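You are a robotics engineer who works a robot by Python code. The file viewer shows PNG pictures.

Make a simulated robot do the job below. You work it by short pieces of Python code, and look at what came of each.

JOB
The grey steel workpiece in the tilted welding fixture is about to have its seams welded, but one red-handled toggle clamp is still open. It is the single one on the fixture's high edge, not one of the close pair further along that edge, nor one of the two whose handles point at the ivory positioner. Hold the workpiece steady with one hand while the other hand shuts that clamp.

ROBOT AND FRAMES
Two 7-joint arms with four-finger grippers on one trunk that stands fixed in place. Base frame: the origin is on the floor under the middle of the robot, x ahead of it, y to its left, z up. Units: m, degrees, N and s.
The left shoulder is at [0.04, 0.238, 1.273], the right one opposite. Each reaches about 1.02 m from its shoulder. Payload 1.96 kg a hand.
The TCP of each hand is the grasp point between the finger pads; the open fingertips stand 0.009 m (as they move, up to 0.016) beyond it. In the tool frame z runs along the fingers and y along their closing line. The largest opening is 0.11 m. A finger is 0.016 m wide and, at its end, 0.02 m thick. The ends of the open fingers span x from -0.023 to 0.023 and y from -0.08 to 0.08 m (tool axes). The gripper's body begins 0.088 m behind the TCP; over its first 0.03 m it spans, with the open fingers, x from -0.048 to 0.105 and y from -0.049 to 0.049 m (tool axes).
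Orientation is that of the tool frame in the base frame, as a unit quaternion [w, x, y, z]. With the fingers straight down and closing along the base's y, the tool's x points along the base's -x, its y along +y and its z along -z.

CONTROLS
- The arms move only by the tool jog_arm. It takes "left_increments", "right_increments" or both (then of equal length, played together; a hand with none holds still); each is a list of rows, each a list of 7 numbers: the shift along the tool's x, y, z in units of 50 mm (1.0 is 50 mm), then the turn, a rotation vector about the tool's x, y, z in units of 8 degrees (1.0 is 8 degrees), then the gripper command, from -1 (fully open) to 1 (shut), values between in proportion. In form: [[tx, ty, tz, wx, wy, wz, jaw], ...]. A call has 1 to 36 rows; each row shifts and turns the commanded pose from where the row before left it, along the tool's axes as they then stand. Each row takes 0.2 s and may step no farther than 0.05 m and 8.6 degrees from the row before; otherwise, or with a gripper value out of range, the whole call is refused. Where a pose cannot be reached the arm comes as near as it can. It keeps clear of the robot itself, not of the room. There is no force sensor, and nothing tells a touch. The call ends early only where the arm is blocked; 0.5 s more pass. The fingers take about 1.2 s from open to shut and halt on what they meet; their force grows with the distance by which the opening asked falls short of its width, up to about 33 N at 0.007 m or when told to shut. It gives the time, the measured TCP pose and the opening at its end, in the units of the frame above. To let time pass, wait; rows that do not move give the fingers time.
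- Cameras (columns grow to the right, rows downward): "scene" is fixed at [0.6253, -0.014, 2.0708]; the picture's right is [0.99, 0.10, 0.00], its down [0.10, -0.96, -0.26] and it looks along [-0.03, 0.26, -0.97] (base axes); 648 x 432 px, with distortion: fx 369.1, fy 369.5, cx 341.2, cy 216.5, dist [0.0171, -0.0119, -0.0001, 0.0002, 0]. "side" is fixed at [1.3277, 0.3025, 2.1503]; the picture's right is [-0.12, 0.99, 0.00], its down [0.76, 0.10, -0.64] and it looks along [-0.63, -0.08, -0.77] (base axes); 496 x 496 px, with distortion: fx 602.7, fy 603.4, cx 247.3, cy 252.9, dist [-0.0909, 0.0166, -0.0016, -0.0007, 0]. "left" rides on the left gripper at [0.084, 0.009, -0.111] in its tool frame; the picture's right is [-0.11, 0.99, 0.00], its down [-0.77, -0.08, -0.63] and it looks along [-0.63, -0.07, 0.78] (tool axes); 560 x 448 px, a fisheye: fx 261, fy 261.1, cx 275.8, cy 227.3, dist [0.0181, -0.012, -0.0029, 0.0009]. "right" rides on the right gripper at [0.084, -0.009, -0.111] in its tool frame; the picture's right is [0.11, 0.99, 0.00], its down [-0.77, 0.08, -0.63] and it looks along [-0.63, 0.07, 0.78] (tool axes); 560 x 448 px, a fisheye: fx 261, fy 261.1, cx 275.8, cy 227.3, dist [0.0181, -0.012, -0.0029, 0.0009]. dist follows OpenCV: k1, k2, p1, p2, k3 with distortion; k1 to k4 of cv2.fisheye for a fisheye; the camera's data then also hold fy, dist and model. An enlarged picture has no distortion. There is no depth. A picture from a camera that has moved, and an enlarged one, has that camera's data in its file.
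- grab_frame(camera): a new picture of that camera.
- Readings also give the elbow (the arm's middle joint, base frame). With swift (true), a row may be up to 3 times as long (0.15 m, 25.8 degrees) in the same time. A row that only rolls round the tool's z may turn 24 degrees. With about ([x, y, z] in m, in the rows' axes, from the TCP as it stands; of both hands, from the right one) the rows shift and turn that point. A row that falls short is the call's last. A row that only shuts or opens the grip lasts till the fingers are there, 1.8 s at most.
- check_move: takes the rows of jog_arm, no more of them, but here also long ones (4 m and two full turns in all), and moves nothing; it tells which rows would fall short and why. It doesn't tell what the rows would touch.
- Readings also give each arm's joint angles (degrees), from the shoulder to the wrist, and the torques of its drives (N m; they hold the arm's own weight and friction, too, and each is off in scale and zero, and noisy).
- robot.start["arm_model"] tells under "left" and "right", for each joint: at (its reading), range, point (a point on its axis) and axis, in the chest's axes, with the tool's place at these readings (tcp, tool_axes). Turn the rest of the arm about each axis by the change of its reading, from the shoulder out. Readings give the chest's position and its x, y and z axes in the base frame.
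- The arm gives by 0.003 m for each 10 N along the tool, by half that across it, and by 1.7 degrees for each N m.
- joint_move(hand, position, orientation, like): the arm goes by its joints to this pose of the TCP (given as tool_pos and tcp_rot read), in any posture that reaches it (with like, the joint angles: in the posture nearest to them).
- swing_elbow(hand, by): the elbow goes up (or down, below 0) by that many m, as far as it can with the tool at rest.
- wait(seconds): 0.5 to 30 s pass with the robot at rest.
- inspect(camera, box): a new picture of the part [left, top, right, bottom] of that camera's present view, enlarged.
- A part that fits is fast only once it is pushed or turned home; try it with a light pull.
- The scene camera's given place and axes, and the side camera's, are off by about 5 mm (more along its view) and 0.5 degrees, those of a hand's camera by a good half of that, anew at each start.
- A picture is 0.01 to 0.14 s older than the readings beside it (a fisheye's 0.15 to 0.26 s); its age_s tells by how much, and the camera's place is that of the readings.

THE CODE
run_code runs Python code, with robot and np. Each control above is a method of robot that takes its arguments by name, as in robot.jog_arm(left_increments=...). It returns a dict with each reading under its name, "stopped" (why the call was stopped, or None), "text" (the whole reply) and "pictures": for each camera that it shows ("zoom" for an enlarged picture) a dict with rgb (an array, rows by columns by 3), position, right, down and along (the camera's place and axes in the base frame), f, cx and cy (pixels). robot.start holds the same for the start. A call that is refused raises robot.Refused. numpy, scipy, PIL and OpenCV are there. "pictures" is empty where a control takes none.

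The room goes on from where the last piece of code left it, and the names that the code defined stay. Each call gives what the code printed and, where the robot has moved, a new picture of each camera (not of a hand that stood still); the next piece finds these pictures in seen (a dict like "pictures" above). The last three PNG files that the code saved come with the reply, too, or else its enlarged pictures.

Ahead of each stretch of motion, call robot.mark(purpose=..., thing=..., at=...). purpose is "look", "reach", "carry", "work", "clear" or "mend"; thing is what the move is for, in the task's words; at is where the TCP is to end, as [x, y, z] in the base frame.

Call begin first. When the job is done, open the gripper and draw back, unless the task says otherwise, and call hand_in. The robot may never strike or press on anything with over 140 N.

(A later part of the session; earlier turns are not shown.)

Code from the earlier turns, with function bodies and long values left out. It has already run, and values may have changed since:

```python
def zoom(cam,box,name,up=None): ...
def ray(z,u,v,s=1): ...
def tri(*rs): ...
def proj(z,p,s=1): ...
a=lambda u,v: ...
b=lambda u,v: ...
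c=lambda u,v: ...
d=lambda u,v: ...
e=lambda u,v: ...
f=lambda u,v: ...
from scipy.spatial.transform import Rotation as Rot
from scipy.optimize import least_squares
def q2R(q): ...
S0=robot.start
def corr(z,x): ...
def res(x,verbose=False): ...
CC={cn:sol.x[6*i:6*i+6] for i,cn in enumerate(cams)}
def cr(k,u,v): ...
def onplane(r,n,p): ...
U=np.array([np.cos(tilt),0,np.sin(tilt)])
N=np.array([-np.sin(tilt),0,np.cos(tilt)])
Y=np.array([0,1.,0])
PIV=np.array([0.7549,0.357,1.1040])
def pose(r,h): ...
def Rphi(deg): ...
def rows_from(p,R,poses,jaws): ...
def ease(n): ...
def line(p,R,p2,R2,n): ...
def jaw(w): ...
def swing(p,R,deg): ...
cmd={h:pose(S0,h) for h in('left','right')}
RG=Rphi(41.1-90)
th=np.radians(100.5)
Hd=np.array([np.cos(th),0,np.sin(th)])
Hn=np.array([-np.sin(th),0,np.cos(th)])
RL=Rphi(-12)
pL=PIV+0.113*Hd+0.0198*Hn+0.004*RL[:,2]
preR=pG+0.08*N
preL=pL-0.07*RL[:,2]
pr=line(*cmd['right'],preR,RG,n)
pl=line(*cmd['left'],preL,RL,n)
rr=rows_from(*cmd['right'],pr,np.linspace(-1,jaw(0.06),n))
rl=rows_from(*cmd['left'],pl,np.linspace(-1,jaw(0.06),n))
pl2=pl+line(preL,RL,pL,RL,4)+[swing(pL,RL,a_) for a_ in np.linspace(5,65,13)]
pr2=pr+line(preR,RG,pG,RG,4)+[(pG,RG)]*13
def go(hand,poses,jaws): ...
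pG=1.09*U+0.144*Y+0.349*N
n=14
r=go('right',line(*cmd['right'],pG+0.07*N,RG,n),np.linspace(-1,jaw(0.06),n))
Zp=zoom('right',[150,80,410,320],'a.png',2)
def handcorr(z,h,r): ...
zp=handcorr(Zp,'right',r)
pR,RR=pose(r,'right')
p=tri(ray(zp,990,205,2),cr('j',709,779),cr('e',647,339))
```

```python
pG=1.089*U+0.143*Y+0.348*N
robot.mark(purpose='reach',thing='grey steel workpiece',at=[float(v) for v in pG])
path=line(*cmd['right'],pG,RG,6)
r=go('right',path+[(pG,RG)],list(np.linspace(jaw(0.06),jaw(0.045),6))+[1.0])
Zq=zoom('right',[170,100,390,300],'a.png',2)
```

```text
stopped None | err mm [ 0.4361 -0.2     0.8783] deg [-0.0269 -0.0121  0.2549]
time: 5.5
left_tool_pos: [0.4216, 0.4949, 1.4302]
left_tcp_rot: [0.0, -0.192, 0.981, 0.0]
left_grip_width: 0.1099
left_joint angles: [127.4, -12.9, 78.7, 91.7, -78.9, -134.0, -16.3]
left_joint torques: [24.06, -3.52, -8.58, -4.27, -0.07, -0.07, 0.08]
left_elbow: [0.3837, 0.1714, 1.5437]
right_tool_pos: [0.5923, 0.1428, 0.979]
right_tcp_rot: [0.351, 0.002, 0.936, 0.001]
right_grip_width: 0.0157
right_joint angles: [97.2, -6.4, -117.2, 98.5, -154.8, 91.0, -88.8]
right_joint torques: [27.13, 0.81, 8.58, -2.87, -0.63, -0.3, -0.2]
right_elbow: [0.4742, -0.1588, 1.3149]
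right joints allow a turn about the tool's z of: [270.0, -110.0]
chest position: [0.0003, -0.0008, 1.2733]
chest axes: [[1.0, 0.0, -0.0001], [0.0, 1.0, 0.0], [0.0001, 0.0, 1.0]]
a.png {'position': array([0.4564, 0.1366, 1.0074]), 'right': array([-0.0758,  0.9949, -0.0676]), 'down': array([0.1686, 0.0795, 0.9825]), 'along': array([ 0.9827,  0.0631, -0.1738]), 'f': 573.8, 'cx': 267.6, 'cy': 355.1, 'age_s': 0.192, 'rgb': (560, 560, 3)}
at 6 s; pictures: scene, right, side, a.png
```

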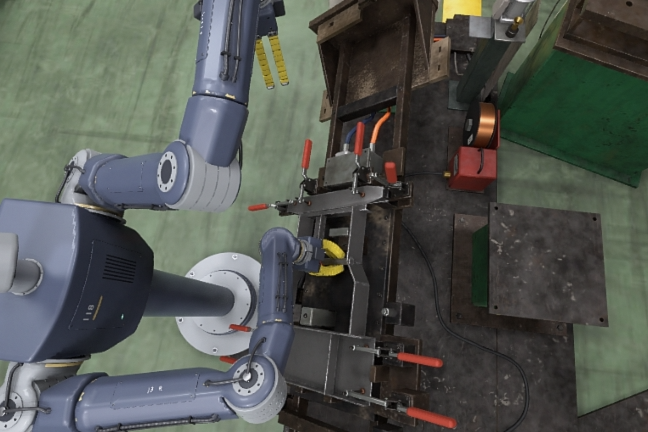

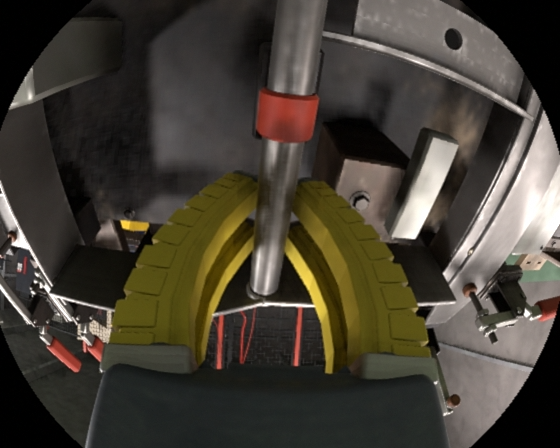

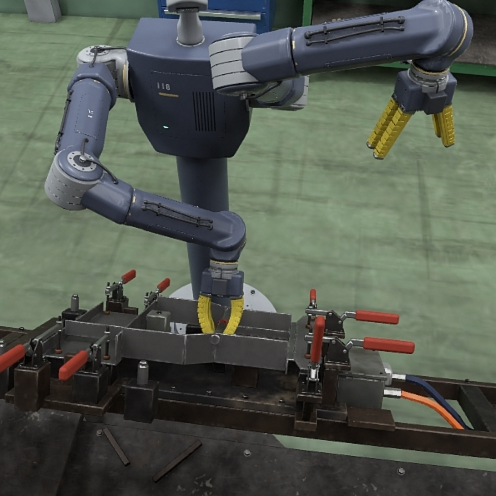

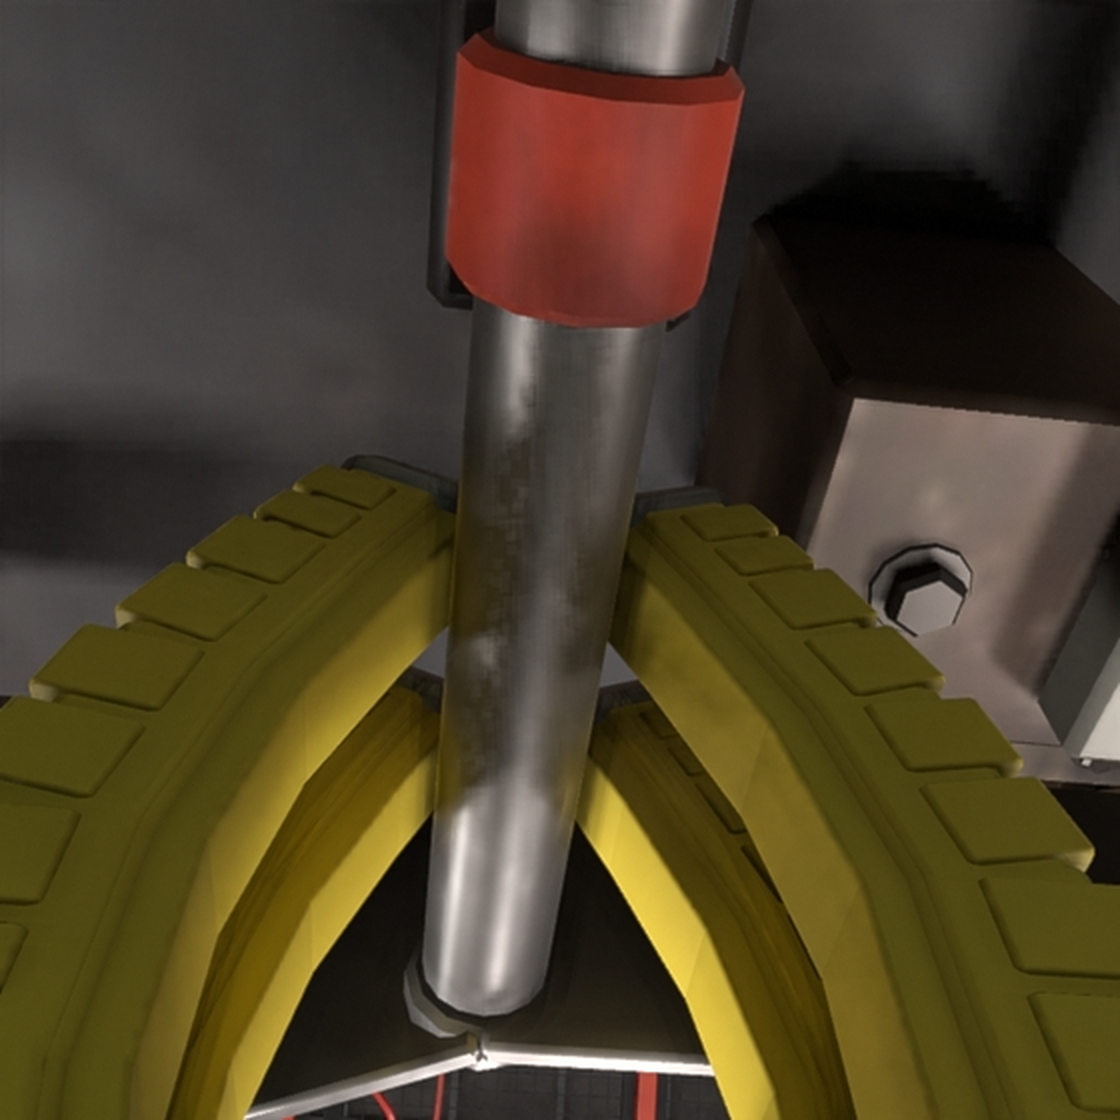

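```python
RL=Rphi(-12); pC=np.array([0.6855,0.357,1.216]); preL=pC-0.03*RL[:,2]
n=15
path=line(*cmd['left'],preL,RL,n)
rows=rows_from(*cmd['left'],path,np.minimum(np.linspace(-0.8,1.6,n),1))
print(np.abs(np.array(rows)).max(0))
ck=robot.check_move(left_increments=rows);print(ck['text'])
if 'every row is in reach' in ck['text']:
    robot.mark(purpose='reach',thing='open red-handled toggle clamp',at=[float(v) for v in preL])
    r=go('left',path,np.minimum(np.linspace(-0.8,1.6,n),1))
    Zr=zoom('left',[170,60,390,280],'a.png',2)
    Zs=zoom('side',[270,280,370,390],'b.png',2)
    Zt=zoom('scene',[335,135,425,205],'c.png',2)
```

```text
[0.1871 0.3266 0.5528 0.1754 0.8963 0.2166 1.    ]
left hand would fall short: row 9, 10, 11, 12, 13, 14, 15 (row 9: the arm would meet the other arm; short by 0.009 m and 2.0 degrees; another posture of the arm reaches the last pose)
at 6 s; pictures: scene, side
```

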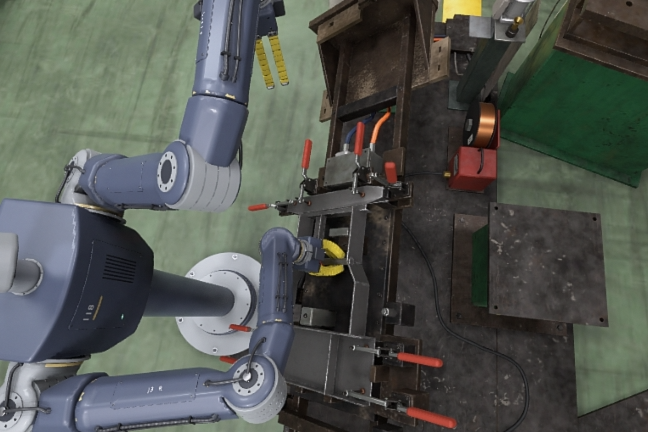

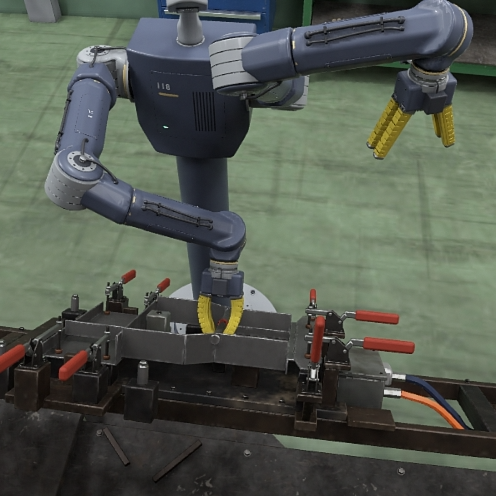

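```python
AM=robot.start['arm_model'];CH=np.array([0,0,1.273])
def fk(h,q):
    m=AM[h];R=np.eye(3);t=np.zeros(3);pts=[]
    for i in range(7):
        p=np.array(m['point'][i]);ax=np.array(m['axis'][i]);ax=ax/np.linalg.norm(ax)
        pts.append(R@p+t+CH)
        Q=Rot.from_rotvec(ax*np.radians(q[i]-m['at'][i])).as_matrix()
        t=R@(p-Q@p)+t;R=R@Q
    return R@np.array(m['tcp'])+t+CH,R@np.array(m['tool_axes']).T,np.array(pts)
def ik(h,q0,p,R,w=0.0005):
    lo,hi=np.array(AM[h]['range']).T
    def f_(q):
        a_,b_,_=fk(h,q)
        return np.r_[(a_-p)*10,Rot.from_matrix(R.T@b_).as_rotvec()*2,(q-q0)*w*0.1]
    s=least_squares(f_,np.clip(q0,lo+1e-3,hi-1e-3),bounds=(lo,hi));return s.x,np.linalg.norm(s.fun[:6])
qR=np.array(r['right_joint angles']);print(fk('right',qR)[0],fk('right',qR)[2])
q=np.array(r['left_joint angles'])
for p_,R_ in path:
    q,e_=ik('left',q,p_,R_);pts=fk('left',q)[2];print(q.round(0),round(e_,4),pts[3],pts[5])
```

```text
[0.5928 0.1425 0.9781] [[ 0.04   -0.1611  1.273 ]
 [ 0.04   -0.2383  1.273 ]
 [ 0.1709 -0.2236  1.2895]
 [ 0.4749 -0.1597  1.3127]
 [ 0.4865 -0.0574  1.2618]
 [ 0.443   0.1429  1.1499]
 [ 0.4791  0.1428  1.1084]]
[ 127.  -14.   79.   93.  -78. -133.  -18.] 0.0 [0.3858 0.1645 1.5412] [0.4195 0.4894 1.6521]
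[ 126.  -15.   78.   96.  -75. -130.  -20.] 0.0 [0.3881 0.1545 1.5352] [0.4164 0.4812 1.6423]
[ 125.  -17.   78.   99.  -72. -128.  -23.] 0.0 [0.3909 0.1416 1.5268] [0.4125 0.4706 1.6282]
[ 124.  -19.   78.  103.  -68. -125.  -27.] 0.0 [0.394  0.1263 1.516 ] [0.4079 0.4582 1.6091]
[ 122.  -21.   79.  108.  -63. -121.  -31.] 0.0 [0.3969 0.1095 1.503 ] [0.4032 0.4446 1.5849]
[ 118.  -23.   77.  113.  -53. -122.  -34.] 0.0 [0.408  0.0951 1.4754] [0.3991 0.4306 1.5554]
[ 107.  -23.   68.  118.  -30. -136.  -27.] 0.0 [0.4373 0.0937 1.4078] [0.3964 0.4169 1.5213]
[  98.  -23.   62.  122.   -9. -147.  -17.] 0.0 [0.4525 0.0924 1.3469] [0.3957 0.404  1.4836]
[  90.  -23.   58.  126.   12. -154.   -7.] 0.0 [0.4585 0.0914 1.2871] [0.3974 0.3925 1.444 ]
[  81.  -23.   55.  129.   27. -156.    0.] 0.0 [0.4561 0.0905 1.2291] [0.4016 0.3826 1.4044]
[  74.  -23.   53.  130.   35. -150.    1.] 0.0 [0.4467 0.0897 1.1757] [0.4077 0.3743 1.3668]
[  67.  -23.   51.  130.   39. -141.   -2.] 0.0 [0.4329 0.089  1.1306] [0.415  0.3677 1.3331]
[  62.  -23.   49.  130.   41. -132.   -5.] 0.0 [0.4182 0.0885 1.0957] [0.4223 0.3627 1.305 ]
[  58.  -23.   48.  129.   42. -125.   -8.] 0.0 [0.4057 0.0881 1.0714] [0.4288 0.3592 1.2835]
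[  56.  -23.   47.  129.   43. -120.  -10.] 0.0 [0.3971 0.0879 1.0567] [0.4333 0.357  1.2695]
at 6 s; pictures: none, as the robot has not moved
```

```python
qL0=np.array(r['left_joint angles'])
rng=np.random.default_rng(0);lo,hi=np.array(AM['left']['range']).T
sols=[]
for i in range(160):
    q0=qL0+rng.normal(size=7)*np.array([30,30,40,10,70,60,70]) if i<110 else lo+(hi-lo)*rng.random(7)
    q,e_=ik('left',np.clip(q0,lo+1,hi-1),preL,RL)
    if e_<1e-3: sols.append(q)
sols.sort(key=lambda q:np.linalg.norm(q-qL0))
last=[]
for q in sols:
    if any(np.abs(q-l).max()<12 for l in last):continue
    last.append(q);print(q.round(0),round(np.linalg.norm(q-qL0)),fk('left',q)[2][3])
```

```text
[123. -23. 133. 129.  11. -99. -98.] 143 [0.4008 0.0878 1.4829]
[  56.  -23.   47.  129.   43. -120.  -10.] 150 [0.3971 0.0879 1.0568]
[ 130.  -16.  142.  128.    7.  -94. -111.] 153 [0.3874 0.1337 1.5285]
[  47.  -13.   34.  129.   47. -118.    5.] 163 [0.3761 0.1558 0.9952]
[  38.    5.   18.  129.   51. -111.   25.] 180 [0.3368 0.2844 0.9464]
[ 35.  32.  -3. 129.  50. -96.  51.] 203 [0.2815 0.4686 0.9805]
[ 37.  44. -14. 129.  47. -89.  63.] 213 [0.2607 0.5388 1.0324]
[ 59.  64. -52. 129.  39. -77.  88.] 239 [0.2359 0.6252 1.1792]
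[ 93.  68. -95. 129.  32. -71. 105.] 265 [0.233  0.6378 1.2812]
[ 106.   67. -110.  128.   30.  -69.  111.] 276 [0.2342 0.6348 1.3172]
[-43. 127.  26. 129.  18. -66. 141.] 303 [0.2513 0.5823 1.4572]
[129. -17. 141. 129. 131.  95.  14.] 320 [0.3895 0.1266 1.5226]
[-36. 141.   9. 129. 154.  68. -54.] 391 [0.2739 0.51   1.5346]
[ 36.  14.  10. 129. 164. 106. 148.] 398 [0.316  0.3535 0.9452]
at 6 s; pictures: none, as the robot has not moved
```

```python
def hframe(a_):
    t=np.radians(a_);return np.array([np.cos(t),0,np.sin(t)]),np.array([-np.sin(t),0,np.cos(t)])
def pushpose(a_,phi,s=0.134,zc=0.009,y=0.357):
    D,M=hframe(a_);R=Rphi(phi)
    cp=PIV+s*D+0.033*M
    p=cp-R@np.array([-0.021,0,zc]);p[1]=y
    return p,R
for phi0 in (-20,-25,-30,-35,-40):
    pC,RL=pushpose(100.5,phi0);preL=pC-0.03*hframe(100.5)[1]*-1
    path=line(*cmd['left'],preL,RL,14)
    sw=[pushpose(100.5-60*t,phi0+(-48.9-phi0)*t) for t in np.linspace(0,1.03,15)]
    ck=robot.check_move(left_increments=rows_from(*cmd['left'],path+sw,[1]*29))
    print(phi0,preL,ck['text'])
    q=qL0.copy()
    for i,(p_,R_) in enumerate(path+sw):
        q,e_=ik('left',q,p_,R_);pts=fk('left',q)[2]
        if i in(7,13,20,28):print('   ',q.round(0),round(e_,4),pts[3],pts[5])
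```

```text
-20 [0.6529 0.357  1.2076] every row is in reach
    [  94.  -23.   60.  122.   -2. -151.  -13.] 0.0 [0.4567 0.0919 1.316 ] [0.408  0.3989 1.4658]
    [  58.  -23.   47.  128.   40. -129.   -6.] 0.0 [0.4054 0.0902 1.0693] [0.4388 0.357  1.2855]
    [  66.  -17.   41.  107.   25. -126.    0.] 0.0 [0.4412 0.1261 1.12  ] [0.5495 0.357  1.3523]
    [  73.  -11.   38.   79.   16. -124.    9.] 0.0 [0.4668 0.1743 1.1699] [0.6698 0.357  1.3807]
-25 [0.6515 0.357  1.209 ] every row is in reach
    [  95.  -23.   61.  120.   -7. -150.  -14.] 0.0 [0.4558 0.092  1.3239] [0.4162 0.3999 1.4744]
    [  61.  -23.   47.  126.   38. -135.   -3.] 0.0 [0.4154 0.0906 1.0881] [0.445  0.357  1.3053]
    [  67.  -17.   40.  105.   25. -129.    3.] 0.0 [0.4448 0.1309 1.1264] [0.5552 0.357  1.3624]
    [  72.  -10.   37.   80.   17. -125.   10.] 0.0 [0.4664 0.1789 1.1656] [0.6694 0.357  1.3803]
-30 [0.6502 0.357  1.2106] every row is in reach
    [  96.  -23.   61.  118.  -11. -149.  -15.] 0.0 [0.4549 0.0922 1.3316] [0.4248 0.4009 1.4826]
    [  64.  -23.   47.  125.   35. -141.   -0.] 0.0 [0.4242 0.0902 1.1076] [0.4529 0.357  1.3244]
    [  68.  -16.   40.  104.   25. -133.    6.] 0.0 [0.4484 0.1342 1.1343] [0.5613 0.357  1.3723]
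    [  72.  -10.   36.   80.   19. -125.   11.] 0.0 [0.466  0.1825 1.1621] [0.6689 0.357  1.3798]
-35 [0.6491 0.357  1.2122] every row is in reach
    [  97.  -23.   62.  116.  -15. -147.  -15.] 0.0 [0.4538 0.0923 1.3394] [0.4339 0.4019 1.4904]
    [  67.  -23.   47.  123.   32. -145.    2.] 0.0 [0.4318 0.0893 1.1273] [0.4625 0.357  1.3428]
    [  69.  -16.   40.  102.   25. -136.    7.] 0.0 [0.452  0.1361 1.1436] [0.5679 0.357  1.3818]
    [  72.   -9.   35.   80.   20. -126.   12.] 0.0 [0.4657 0.185  1.1596] [0.6685 0.357  1.3794]
-40 [0.6481 0.357  1.214 ] every row is in reach
    [  98.  -23.   63.  114.  -19. -146.  -16.] 0.0 [0.4525 0.0925 1.3472] [0.4435 0.4029 1.4977]
    [  69.  -23.   47.  120.   29. -149.    3.] 0.0 [0.4381 0.0885 1.1467] [0.4736 0.357  1.3604]
    [  71.  -16.   40.  100.   24. -138.    9.] 0.0 [0.4553 0.1365 1.1542] [0.5749 0.357  1.391 ]
    [  71.   -9.   35.   80.   20. -126.   12.] 0.0 [0.4654 0.1859 1.1583] [0.6681 0.357  1.3789]
at 6 s; pictures: scene, side
```

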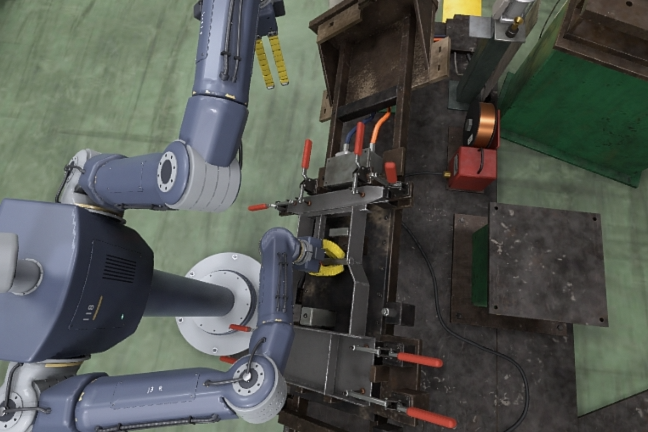

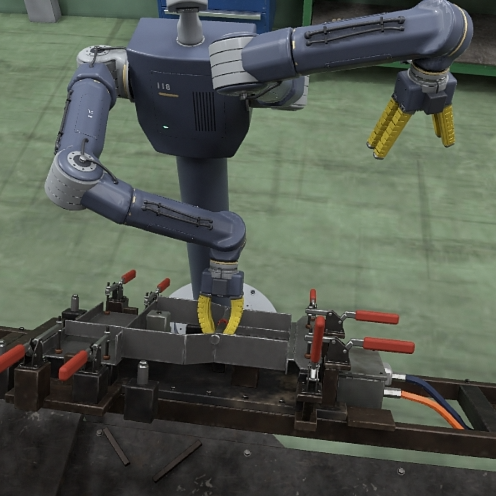

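```python
phi0=-30
pC,RL=pushpose(100.5,phi0);preL=pC+0.03*hframe(100.5)[1]
sw=[pushpose(100.5-60*t,phi0+(-48.9-phi0)*t) for t in np.linspace(0,1.03,15)]
for seed in ([120,-23,120,125,-10,-110,-80],[130,-15,130,125,-20,-100,-95],[140,-5,130,125,-30,-100,-100],[145,5,130,125,-30,-100,-100]):
    q,e_=ik('left',np.array(seed,float),preL,RL);print(q.round(0),round(e_,4),fk('left',q)[2][3])
    for t in (0.25,0.5,0.75):
        a_,b_,c_=fk('left',qL0+(q-qL0)*t);print('    ',t,a_,b_[:,2],c_[3])
    for i,(p_,R_) in enumerate(sw):
        q,e_=ik('left',q,p_,R_)
    print('   end',q.round(0),round(e_,4),fk('left',q)[2][3])
for n in (12,13,14,15,16,18):
    path=line(*cmd['left'],preL,RL,n)
    print(n,robot.check_move(left_increments=rows_from(*cmd['left'],path+sw,[1]*(n+15)))['text'])
```

```text
[130. -23. 133. 125. -20. -76. -99.] 0.0 [0.3729 0.0878 1.5248]
     0.25 [0.5279 0.4612 1.3612] [ 0.371  -0.1305 -0.9194] [0.3834 0.1525 1.5406]
     0.5 [0.6075 0.4174 1.3146] [ 0.6458 -0.2038 -0.7358] [0.3814 0.1323 1.5359]
     0.75 [0.6499 0.3819 1.2697] [ 0.8111 -0.1543 -0.5642] [0.378  0.1106 1.5306]
   end [120. -17. 127.  80. -70. -57. -52.] 0.0 [0.4234 0.1319 1.4694]
[130. -23. 133. 125. -20. -76. -99.] 0.0 [0.3729 0.0878 1.5248]
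     0.25 [0.5279 0.4612 1.3612] [ 0.371  -0.1305 -0.9194] [0.3834 0.1525 1.5406]
     0.5 [0.6075 0.4174 1.3146] [ 0.6458 -0.2038 -0.7358] [0.3814 0.1323 1.5359]
     0.75 [0.6499 0.3819 1.2697] [ 0.8111 -0.1543 -0.5642] [0.378  0.1106 1.5306]
   end [120. -17. 127.  80. -70. -57. -52.] 0.0 [0.4234 0.1319 1.4694]
[130. -23. 133. 125. -20. -76. -99.] 0.0 [0.3729 0.0878 1.5248]
     0.25 [0.5279 0.4612 1.3612] [ 0.371  -0.1305 -0.9194] [0.3834 0.1525 1.5406]
     0.5 [0.6075 0.4174 1.3146] [ 0.6458 -0.2038 -0.7358] [0.3814 0.1323 1.5359]
     0.75 [0.6499 0.3819 1.2697] [ 0.8111 -0.1543 -0.5642] [0.378  0.1106 1.5306]
   end [120. -17. 127.  80. -70. -57. -52.] 0.0 [0.4234 0.1319 1.4694]
[ 131.  -22.  134.  125.  -21.  -75. -101.] 0.0 [0.3702 0.094  1.5319]
     0.25 [0.5283 0.4624 1.361 ] [ 0.3758 -0.134  -0.9169] [0.3826 0.1543 1.5422]
     0.5 [0.6082 0.419  1.3149] [ 0.6523 -0.2072 -0.7291] [0.3798 0.1357 1.5392]
     0.75 [0.6505 0.3835 1.2703] [ 0.8157 -0.1548 -0.5574] [0.3758 0.1155 1.5358]
   end [121. -17. 129.  80. -72. -56. -53.] 0.0 [0.4219 0.1355 1.4742]
12 every row is in reach
13 every row is in reach
14 every row is in reach
15 every row is in reach
16 every row is in reach
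18 every row is in reach
at 6 s; pictures: scene, side
```

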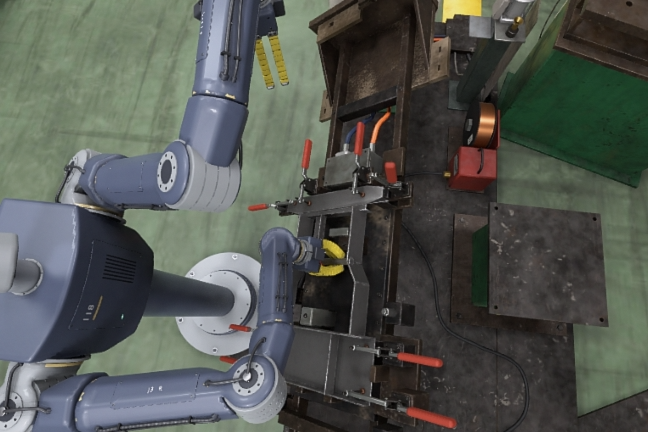

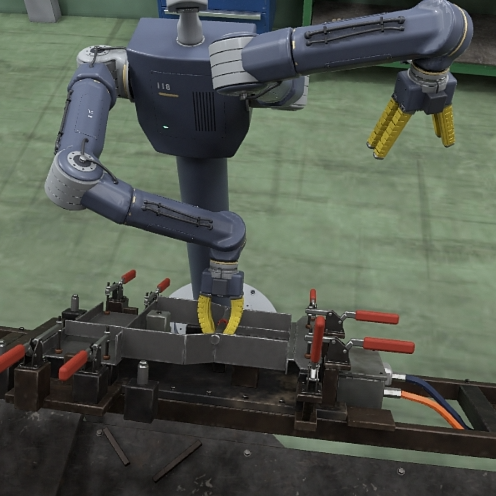

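```python
preL=pC+np.array([-0.03,0,0.003])
n=14
path=line(*cmd['left'],preL,RL,n);jw=np.minimum(np.linspace(-0.8,1.6,n),1)
ck=robot.check_move(left_increments=rows_from(*cmd['left'],path,jw));print(ck['text'])
if 'every row is in reach' in ck['text']:
    robot.mark(purpose='reach',thing='open red-handled toggle clamp',at=[float(v) for v in preL])
    r=go('left',path,jw)
    Zr=zoom('left',[170,60,390,280],'a.png',2)
    Zs=zoom('side',[270,280,370,390],'b.png',2)
    Zt=zoom('scene',[335,135,425,205],'c.png',2)
```

```text
left hand would fall short: row 9, 10, 11, 12, 13, 14 (row 9: the arm would meet the other arm; short by 0.014 m and 3.0 degrees; another posture of the arm reaches the last pose)
at 6 s; pictures: scene, side
```

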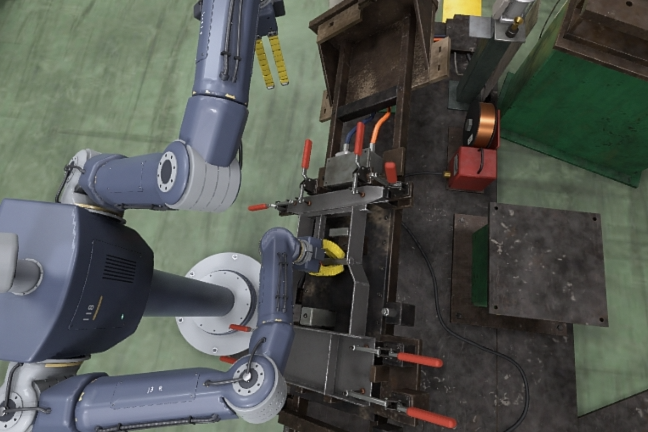

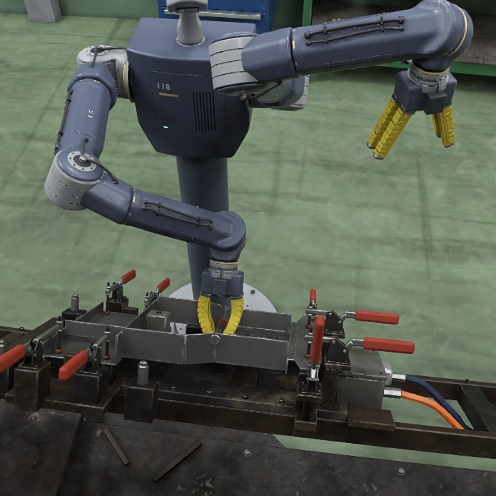

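```python
def ik_j2(q0,p,R,j2):
    def f_(q):
        a_,b_,_=fk('left',q)
        return np.r_[(a_-p)*10,Rot.from_matrix(R.T@b_).as_rotvec()*2,(q[1]-j2)*0.01]
    s=least_squares(f_,q0);return s.x
for j2 in (-21,-18,-15,-10):
    qt=ik_j2(np.array([131,-22,134,125,-21,-75,-101.]),preL,RL,j2)
    path=[fk('left',qL0+(qt-qL0)*s)[:2] for s in ease(14)]
    path=[(p_,Rot.from_matrix(R_).as_matrix()) for p_,R_ in path[:-1]]+[(preL,RL)]
    rows=rows_from(*cmd['left'],path,jw)
    q=qL0.copy()
    for p_,R_ in path:q,e_=ik('left',q,p_,R_)
    print(j2,qt.round(0),'minnorm',q.round(0),np.abs(np.array(rows)).max(0))
    print(robot.check_move(left_increments=rows)['text'])
    if j2==-18: pathL=path;qtL=qt
for p_,R_ in pathL: print(p_,R_[:,2])
```

```text
-21 [ 134.  -21.  136.  125.  -22.  -72. -103.] minnorm [131. -23. 133. 125. -22. -75. -99.] [0.4846 0.2922 0.6328 0.4391 0.9357 0.5935 1.    ]
left hand would fall short: row 10, 11, 12, 13, 14 (row 10: the arm would meet the robot's body; short by 0.022 m and 4.0 degrees; another posture of the arm reaches the last pose)
-18 [ 136.  -18.  140.  125.  -23.  -68. -108.] minnorm [131. -23. 133. 125. -22. -75. -99.] [0.4954 0.2666 0.6353 0.4577 0.9729 0.6102 1.    ]
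left hand would fall short: row 10, 11, 12, 13, 14 (row 10: the arm would meet the robot's body; short by 0.015 m and 3.0 degrees; another posture of the arm reaches the last pose)
-15 [ 139.  -15.  144.  125.  -23.  -65. -114.] minnorm [131. -23. 133. 125. -22. -75. -99.] [0.5058 0.2402 0.6384 0.474  1.0102 0.6253 1.    ]
every row is in reach
-10 [ 142.  -10.  150.  125.  -23.  -59. -123.] minnorm [131. -23. 133. 125. -22. -75. -99.] [0.5224 0.2574 0.6442 0.4971 1.0735 0.6489 1.    ]
every row is in reach
[0.4349 0.4937 1.4195] [ 0.0522 -0.017  -0.9985]
[0.4563 0.4901 1.4048] [ 0.1323 -0.0451 -0.9902]
[0.4842 0.4834 1.3873] [ 0.2349 -0.0833 -0.9684]
[0.5163 0.4731 1.3689] [ 0.3514 -0.1275 -0.9275]
[0.55   0.4596 1.3514] [ 0.4713 -0.1699 -0.8655]
[0.5821 0.444  1.3352] [ 0.5839 -0.2011 -0.7865]
[0.61  0.428 1.32 ] [ 0.6808 -0.2132 -0.7007]
[0.6316 0.4129 1.3049] [ 0.7572 -0.2031 -0.6207]
[0.6462 0.3992 1.2889] [ 0.8118 -0.174  -0.5575]
[0.6542 0.3873 1.272 ] [ 0.8461 -0.1332 -0.5162]
[0.6566 0.3769 1.2551] [ 0.8637 -0.0895 -0.496 ]
[0.6554 0.3682 1.2398] [ 0.8696 -0.0501 -0.4912]
[0.6525 0.3614 1.2273] [ 0.8688 -0.0196 -0.4947]
[0.6497 0.357  1.2191] [ 0.866  0.    -0.5  ]
at 6 s; pictures: scene, side
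```

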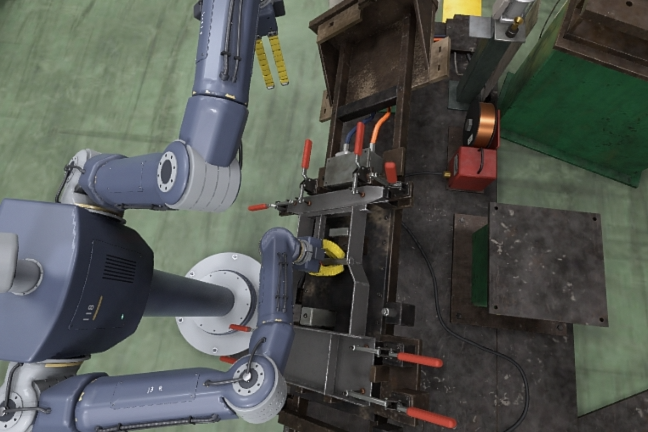

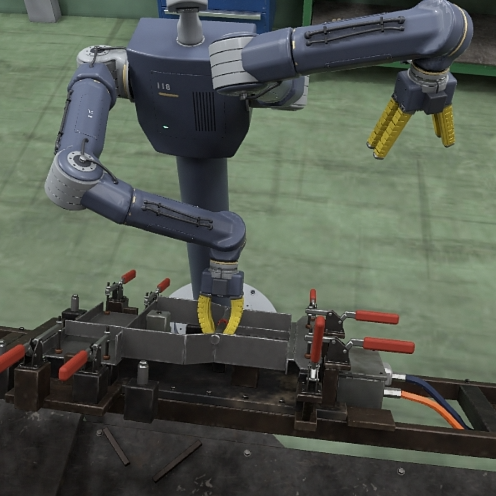

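```python
def pushpose(a_,phi,yaw=0,s=0.134,zc=0.009,y=0.357):
    D,M=hframe(a_);R=Rphi(phi)
    R=Rot.from_rotvec(-D*np.radians(yaw)).as_matrix()@R
    cp=PIV+s*D+0.033*M;cp[1]=y
    return cp-R@np.array([-0.021,0,zc]),R
for phi0 in (-25,-30,-40):
  for yaw in (0,10,15,20,25):
    pC,RL=pushpose(100.5,phi0,yaw);preL=pC+np.array([-0.03,0,0.003])
    qt=ik_j2(np.array([131,-22,134,125,-21,-75,-101.]),preL,RL,-12)
    path=line(*cmd['left'],preL,RL,14)
    q=qL0.copy()
    for p_,R_ in path:q,e_=ik('left',q,p_,R_)
    print(phi0,yaw,RL[:,2],qt.round(0),'| minnorm',q.round(0),fk('left',q)[2][3],robot.check_move(left_increments=rows_from(*cmd['left'],path,jw))['text'][:110])
```

```text
-25 0 [ 0.9063  0.     -0.4226] [ 139.  -12.  147.  126.  -14.  -69. -121.] | minnorm [  62.  -23.   47.  126.   38. -136.   -2.] [0.4192 0.0904 1.0963] left hand would fall short: row 9, 10, 11, 12, 13, 14 (row 9: the arm would meet the other arm; short by 0.019
-25 10 [ 0.8941 -0.1414 -0.4249] [ 135.  -12.  140.  124.  -21.  -82. -114.] | minnorm [  70.  -23.   58.  124.   48. -150.   -7.] [0.439  0.0918 1.1456] left hand would fall short: row 10, 11, 12, 13, 14 (row 10: the arm would meet the other arm; short by 0.024 m
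-25 15 [ 0.879  -0.2107 -0.4277] [ 132.  -12.  136.  122.  -23.  -89. -111.] | minnorm [  75.  -23.   65.  122.   52. -157.  -10.] [0.4486 0.093  1.179 ] left hand would fall short: row 10, 11, 12, 13, 14 (row 10: the arm would meet the other arm; short by 0.005 m
-25 20 [ 0.858  -0.2784 -0.4316] [ 130.  -12.  132.  120.  -24.  -96. -107.] | minnorm [  82.  -23.   73.  120.   52. -163.  -16.] [0.457  0.0946 1.224 ] left hand would fall short: row 12, 13, 14 (row 12: the arm would meet the other arm; short by 0.022 m and 5.0
-25 25 [ 0.8313 -0.3441 -0.4365] [ 127.  -12.  128.  117.  -23. -103. -104.] | minnorm [ 114.  -20.  111.  117.   -4. -125.  -81.] [0.4367 0.1195 1.4325] every row is in reach
-30 0 [ 0.866  0.    -0.5  ] [ 141.  -12.  147.  125.  -23.  -61. -119.] | minnorm [  65.  -23.   47.  125.   35. -142.    0.] [0.4276 0.09   1.1158] left hand would fall short: row 9, 10, 11, 12, 13, 14 (row 9: the arm would meet the other arm; short by 0.014
-30 10 [ 0.8547 -0.132  -0.5021] [ 137.  -12.  141.  122.  -30.  -74. -113.] | minnorm [  72.  -23.   57.  122.   44. -153.   -6.] [0.4438 0.0914 1.1621] left hand would fall short: row 10, 11, 12, 13, 14 (row 10: the arm would meet the other arm; short by 0.019 m
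-30 15 [ 0.8405 -0.1968 -0.5047] [ 135.  -12.  137.  120.  -32.  -80. -111.] | minnorm [  77.  -23.   63.  120.   46. -159.  -10.] [0.4513 0.0927 1.1923] left hand would fall short: row 11, 12, 13, 14 (row 11: the arm would meet the other arm; short by 0.026 m and
-30 20 [ 0.8209 -0.2601 -0.5084] [ 133.  -12.  133.  118.  -33.  -87. -108.] | minnorm [  83.  -23.   71.  118.   45. -162.  -17.] [0.4576 0.0943 1.2314] left hand would fall short: row 12, 13, 14 (row 12: the arm would meet the other arm; short by 0.021 m and 5.0
-30 25 [ 0.796  -0.3214 -0.513 ] [ 130.  -12.  130.  116.  -33.  -94. -106.] | minnorm [ 113.  -21.  107.  116.   -9. -123.  -78.] [0.4353 0.1077 1.4265] every row is in reach
-40 0 [ 0.766   0.     -0.6428] [ 144.  -12.  148.  120.  -44.  -47. -109.] | minnorm [  70.  -23.   47.  120.   29. -150.    3.] [0.4406 0.0884 1.1548] left hand would fall short: row 10, 11, 12, 13, 14 (row 10: the arm would meet the other arm; short by 0.028 m
-40 10 [ 0.7565 -0.1105 -0.6445] [ 141.  -12.  142.  118.  -49.  -60. -107.] | minnorm [  76.  -23.   56.  118.   34. -158.   -5.] [0.4507 0.0908 1.1925] left hand would fall short: row 10, 11, 12, 13, 14 (row 10: the arm would meet the other arm; short by 0.01 m 
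-40 15 [ 0.7447 -0.1646 -0.6467] [ 139.  -12.  139.  116.  -50.  -66. -106.] | minnorm [  80.  -23.   61.  116.   34. -160.  -10.] [0.4551 0.0922 1.2163] left hand would fall short: row 11, 12, 13, 14 (row 11: the arm would meet the other arm; short by 0.019 m and
-40 20 [ 0.7283 -0.2176 -0.6498] [ 137.  -12.  136.  115.  -50.  -72. -105.] | minnorm [  84.  -23.   67.  115.   30. -160.  -19.] [0.4586 0.0935 1.2455] left hand would fall short: row 12, 13, 14 (row 12: the arm would meet the other arm; short by 0.02 m and 4.0 
-40 25 [ 0.7074 -0.2688 -0.6536] [ 135.  -12.  133.  113.  -51.  -79. -104.] | minnorm [  90.  -23.   75.  113.   21. -155.  -33.] [0.4598 0.0948 1.2849] left hand would fall short: row 14 (row 14: the arm would meet the other arm; short by 0.011 m and 2.0 degrees
at 6 s; pictures: scene, side
```

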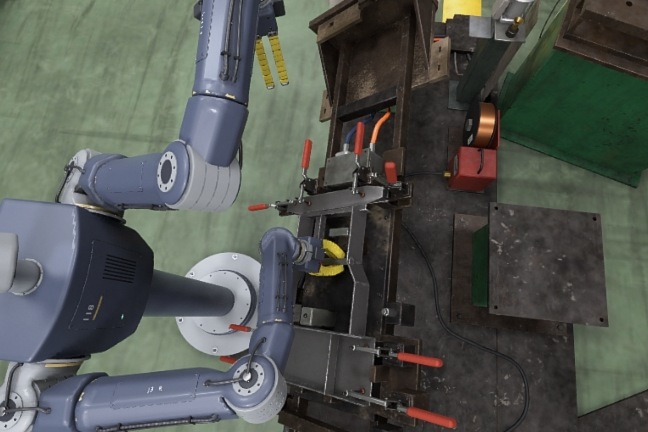

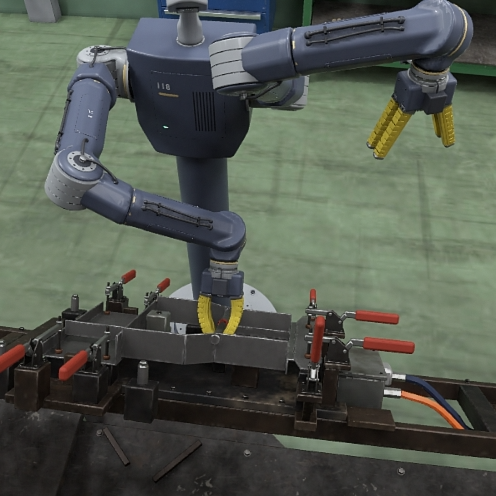

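```python
phi0,yaw0=-27,20
pC,RL=pushpose(100.5,phi0,yaw0);preL=pC+np.array([-0.03,0,0.003])
qt=ik_j2(np.array([131,-22,134,125,-21,-75,-101.]),preL,RL,-11)
path=[fk('left',qL0+(qt-qL0)*s)[:2] for s in ease(14)]
path=[(p_,Rot.from_matrix(R_).as_matrix()) for p_,R_ in path[:-1]]+[(preL,RL)]
rows=rows_from(*cmd['left'],path,jw);print(np.abs(np.array(rows)).max(0))
q=qL0.copy()
for p_,R_ in path:
    q,e_=ik('left',q,p_,R_);print(p_,q.round(0),fk('left',q)[2][3])
def swpose(t,**k):
    a_=100.5-59.4*t;tt=min(t,1);yy=yaw0*max(0,1-tt/0.85)
    return pushpose(a_,phi0+(-48.9-phi0)*tt,yy,**k)
sw=[swpose(t) for t in np.linspace(0,1.05,15)]
for p_,R_ in sw:
    q,e_=ik('left',q,p_,R_);print(' sw',p_,q.round(0),fk('left',q)[2][3])
t1=robot.check_move(left_increments=rows)['text']
t2=robot.check_move(left_increments=rows_from(*cmd['left'],path+sw,[1]*29))['text']
print(t1,t2)
if 'every row is in reach' in t1 and 'every row is in reach' in t2:
    robot.mark(purpose='reach',thing='open red-handled toggle clamp',at=[float(v) for v in preL])
    r=go('left',path,jw)
    Zr=zoom('left',[170,60,390,280],'a.png',2)
    Zs=zoom('side',[270,280,370,390],'b.png',2)
    Zt=zoom('scene',[335,135,425,205],'c.png',2)
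```

```text
[0.4115 0.1839 0.6419 0.4841 0.854  0.7458 1.    ]
[0.4321 0.4943 1.4194] [ 127.  -13.   80.   93.  -77. -133.  -19.] [0.3859 0.1722 1.543 ]
[0.4492 0.4918 1.404 ] [ 127.  -13.   82.   94.  -73. -132.  -23.] [0.3881 0.1735 1.5404]
[0.4715 0.4869 1.385 ] [ 126.  -13.   84.   96.  -69. -131.  -28.] [0.3912 0.1747 1.5366]
[0.4977 0.4789 1.3638] [ 126.  -12.   87.   98.  -63. -129.  -35.] [0.3952 0.1753 1.5314]
[0.5258 0.4677 1.3423] [ 125.  -13.   91.  100.  -56. -128.  -42.] [0.3999 0.1747 1.5246]
[0.5538 0.4539 1.3218] [ 124.  -13.   94.  103.  -49. -127.  -49.] [0.4052 0.1723 1.5163]
[0.5798 0.4386 1.303 ] [ 123.  -13.   98.  106.  -41. -125.  -55.] [0.4107 0.1676 1.5064]
[0.6022 0.4232 1.2859] [ 121.  -14.  101.  108.  -34. -124.  -62.] [0.416  0.1604 1.4954]
[0.6201 0.4086 1.2704] [ 120.  -16.  104.  111.  -27. -123.  -67.] [0.4208 0.1509 1.4833]
[0.6333 0.3955 1.2561] [ 118.  -17.  107.  113.  -21. -122.  -71.] [0.4247 0.1396 1.471 ]
[0.6422 0.3843 1.2434] [ 117.  -19.  108.  115.  -16. -121.  -75.] [0.4274 0.1276 1.4589]
[0.6475 0.3751 1.2324] [ 116.  -20.  110.  117.  -12. -120.  -78.] [0.429  0.1161 1.4481]
[0.6504 0.3682 1.2239] [ 115.  -21.  110.  118.   -9. -119.  -79.] [0.4296 0.1065 1.4395]
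[0.6517 0.3638 1.2183] [ 114.  -22.  111.  119.   -7. -118.  -81.] [0.4298 0.1    1.4337]
 sw [0.6817 0.3638 1.2153] [ 112.  -22.  110.  114.   -7. -114.  -79.] [0.4349 0.0999 1.4206]
 sw [0.691  0.3631 1.2198] [ 112.  -23.  109.  112.  -10. -111.  -76.] [0.4337 0.0953 1.4196]
 sw [0.7006 0.3623 1.2235] [ 113.  -23.  110.  111.  -14. -106.  -75.] [0.4301 0.094  1.4277]
 sw [0.7105 0.3616 1.2264] [ 115.  -23.  111.  108.  -19. -101.  -74.] [0.4262 0.0938 1.437 ]
 sw [0.7206 0.3609 1.2285] [116. -23. 113. 106. -23. -96. -73.] [0.4228 0.0935 1.4444]
 sw [0.7308 0.3602 1.2299] [117. -23. 114. 104. -28. -91. -72.] [0.4202 0.0933 1.45  ]
 sw [0.7411 0.3596 1.2304] [117. -23. 115. 102. -32. -86. -70.] [0.4183 0.0931 1.4539]
 sw [0.7514 0.359  1.2301] [118. -23. 116.  99. -36. -82. -68.] [0.4172 0.0929 1.4559]
 sw [0.7616 0.3584 1.229 ] [118. -23. 116.  97. -40. -78. -66.] [0.417  0.0928 1.4563]
 sw [0.7717 0.358  1.2271] [118. -23. 116.  94. -44. -74. -63.] [0.4176 0.0927 1.4549]
 sw [0.7816 0.3575 1.2244] [117. -23. 116.  91. -48. -71. -60.] [0.4191 0.0927 1.4518]
 sw [0.7913 0.3571 1.2209] [117. -23. 116.  89. -52. -68. -57.] [0.4214 0.0927 1.447 ]
 sw [0.8006 0.357  1.2167] [115. -22. 116.  86. -55. -67. -53.] [0.4256 0.0967 1.4408]
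 sw [0.8096 0.357  1.2117] [115. -22. 115.  82. -58. -67. -50.] [0.4303 0.1035 1.4354]
 sw [0.8182 0.357  1.2057] [113. -21. 115.  80. -59. -67. -48.] [0.4346 0.1087 1.4292]
every row is in reach every row is in reach
Traceback (most recent call last):
  File "code23", line 22, in <module>
    r=go('left',path,jw)
  File "code12", line 4, in go
    r=robot.jog_arm(**{hand+'_increments':rows})
Refused: row 4 steps farther than a row can; nothing moved
at 6 s; pictures: scene, side
```

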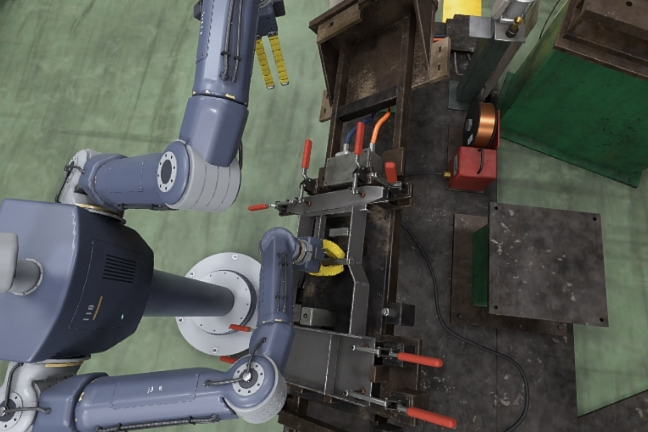

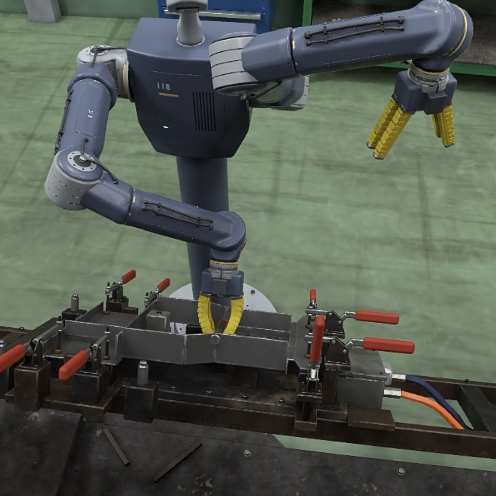

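```python
n=18
path=[fk('left',qL0+(qt-qL0)*s)[:2] for s in ease(n)]
path=[(p_,Rot.from_matrix(R_).as_matrix()) for p_,R_ in path[:-1]]+[(preL,RL)]
jw=np.minimum(np.linspace(-0.85,1.6,n),1)
rows=rows_from(*cmd['left'],path,jw);print(np.linalg.norm(np.array(rows)[:,3:6],axis=1).max()*8)
t1=robot.check_move(left_increments=rows)['text']
t2=robot.check_move(left_increments=rows_from(*cmd['left'],path+sw,[1]*(n+15)))['text']
print(t1,t2)
if 'every row is in reach' in t1 and 'every row is in reach' in t2:
    robot.mark(purpose='reach',thing='open red-handled toggle clamp',at=[float(v) for v in preL])
    r=go('left',path,jw)
    Zr=zoom('left',[170,60,390,280],'a.png',2)
    Zs=zoom('side',[270,280,370,390],'b.png',2)
    Zt=zoom('scene',[335,135,425,205],'c.png',2)
```

```text
7.233532983089245
every row is in reach every row is in reach
stopped None | err mm [ 0.6384 -2.2145 -0.3361] deg [-0.1169  0.0945  0.0517]
time: 9.5
left_tool_pos: [0.6523, 0.3616, 1.218]
left_tcp_rot: [0.514, 0.162, 0.84, -0.061]
left_grip_width: 0.0
left_joint angles: [114.5, -22.2, 111.6, 119.5, -7.7, -117.1, -81.6]
left_joint torques: [28.32, -0.97, -10.02, -1.89, 1.16, 0.28, -0.01]
left_elbow: [0.4303, 0.0988, 1.4373]
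right_tool_pos: [0.5924, 0.1428, 0.9788]
right_tcp_rot: [0.351, 0.003, 0.936, 0.001]
right_grip_width: 0.0157
right_joint angles: [97.1, -6.4, -117.2, 98.4, -154.9, 91.0, -88.7]
right_joint torques: [28.18, 0.09, 7.63, -3.12, -0.63, -0.31, -0.27]
right_elbow: [0.4768, -0.1591, 1.3134]
left joints allow a turn about the tool's z of: [100.0, -290.0]
chest position: [0.0003, -0.0009, 1.2733]
chest axes: [[1.0, 0.0, -0.0001], [0.0, 1.0, 0.0001], [0.0001, -0.0001, 1.0]]
a.png {'position': array([0.5261, 0.4178, 1.195 ]), 'right': array([0.3783, 0.9118, 0.1596]), 'down': array([-0.2381, -0.0708,  0.9687]), 'along': array([ 0.8945, -0.4044,  0.1903]), 'f': 533.4, 'cx': 267.5, 'cy': 435.8, 'age_s': 0.221, 'rgb': (560, 560, 3)}
b.png {'position': array([1.3277, 0.3025, 2.1503]), 'right': array([-0.1239,  0.9923,  0.    ]), 'down': array([ 0.7644,  0.0954, -0.6376]), 'along': array([-0.6327, -0.079 , -0.7704]), 'f': 2688.4, 'cx': -79.0, 'cy': -121.0, 'age_s': 0.029, 'rgb': (496, 496, 3)}
c.png {'position': array([ 0.6253, -0.014 ,  2.0708]), 'right': array([0.9948, 0.1017, 0.    ]), 'down': array([ 0.0981, -0.9602, -0.2616]), 'along': array([-0.0266,  0.2602, -0.9652]), 'f': 2306.6, 'cx': 81.5, 'cy': 508.0, 'age_s': 0.019, 'rgb': (436, 648, 3)}
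at 10 s; pictures: scene, left, side, a.png, b.png, c.png
```

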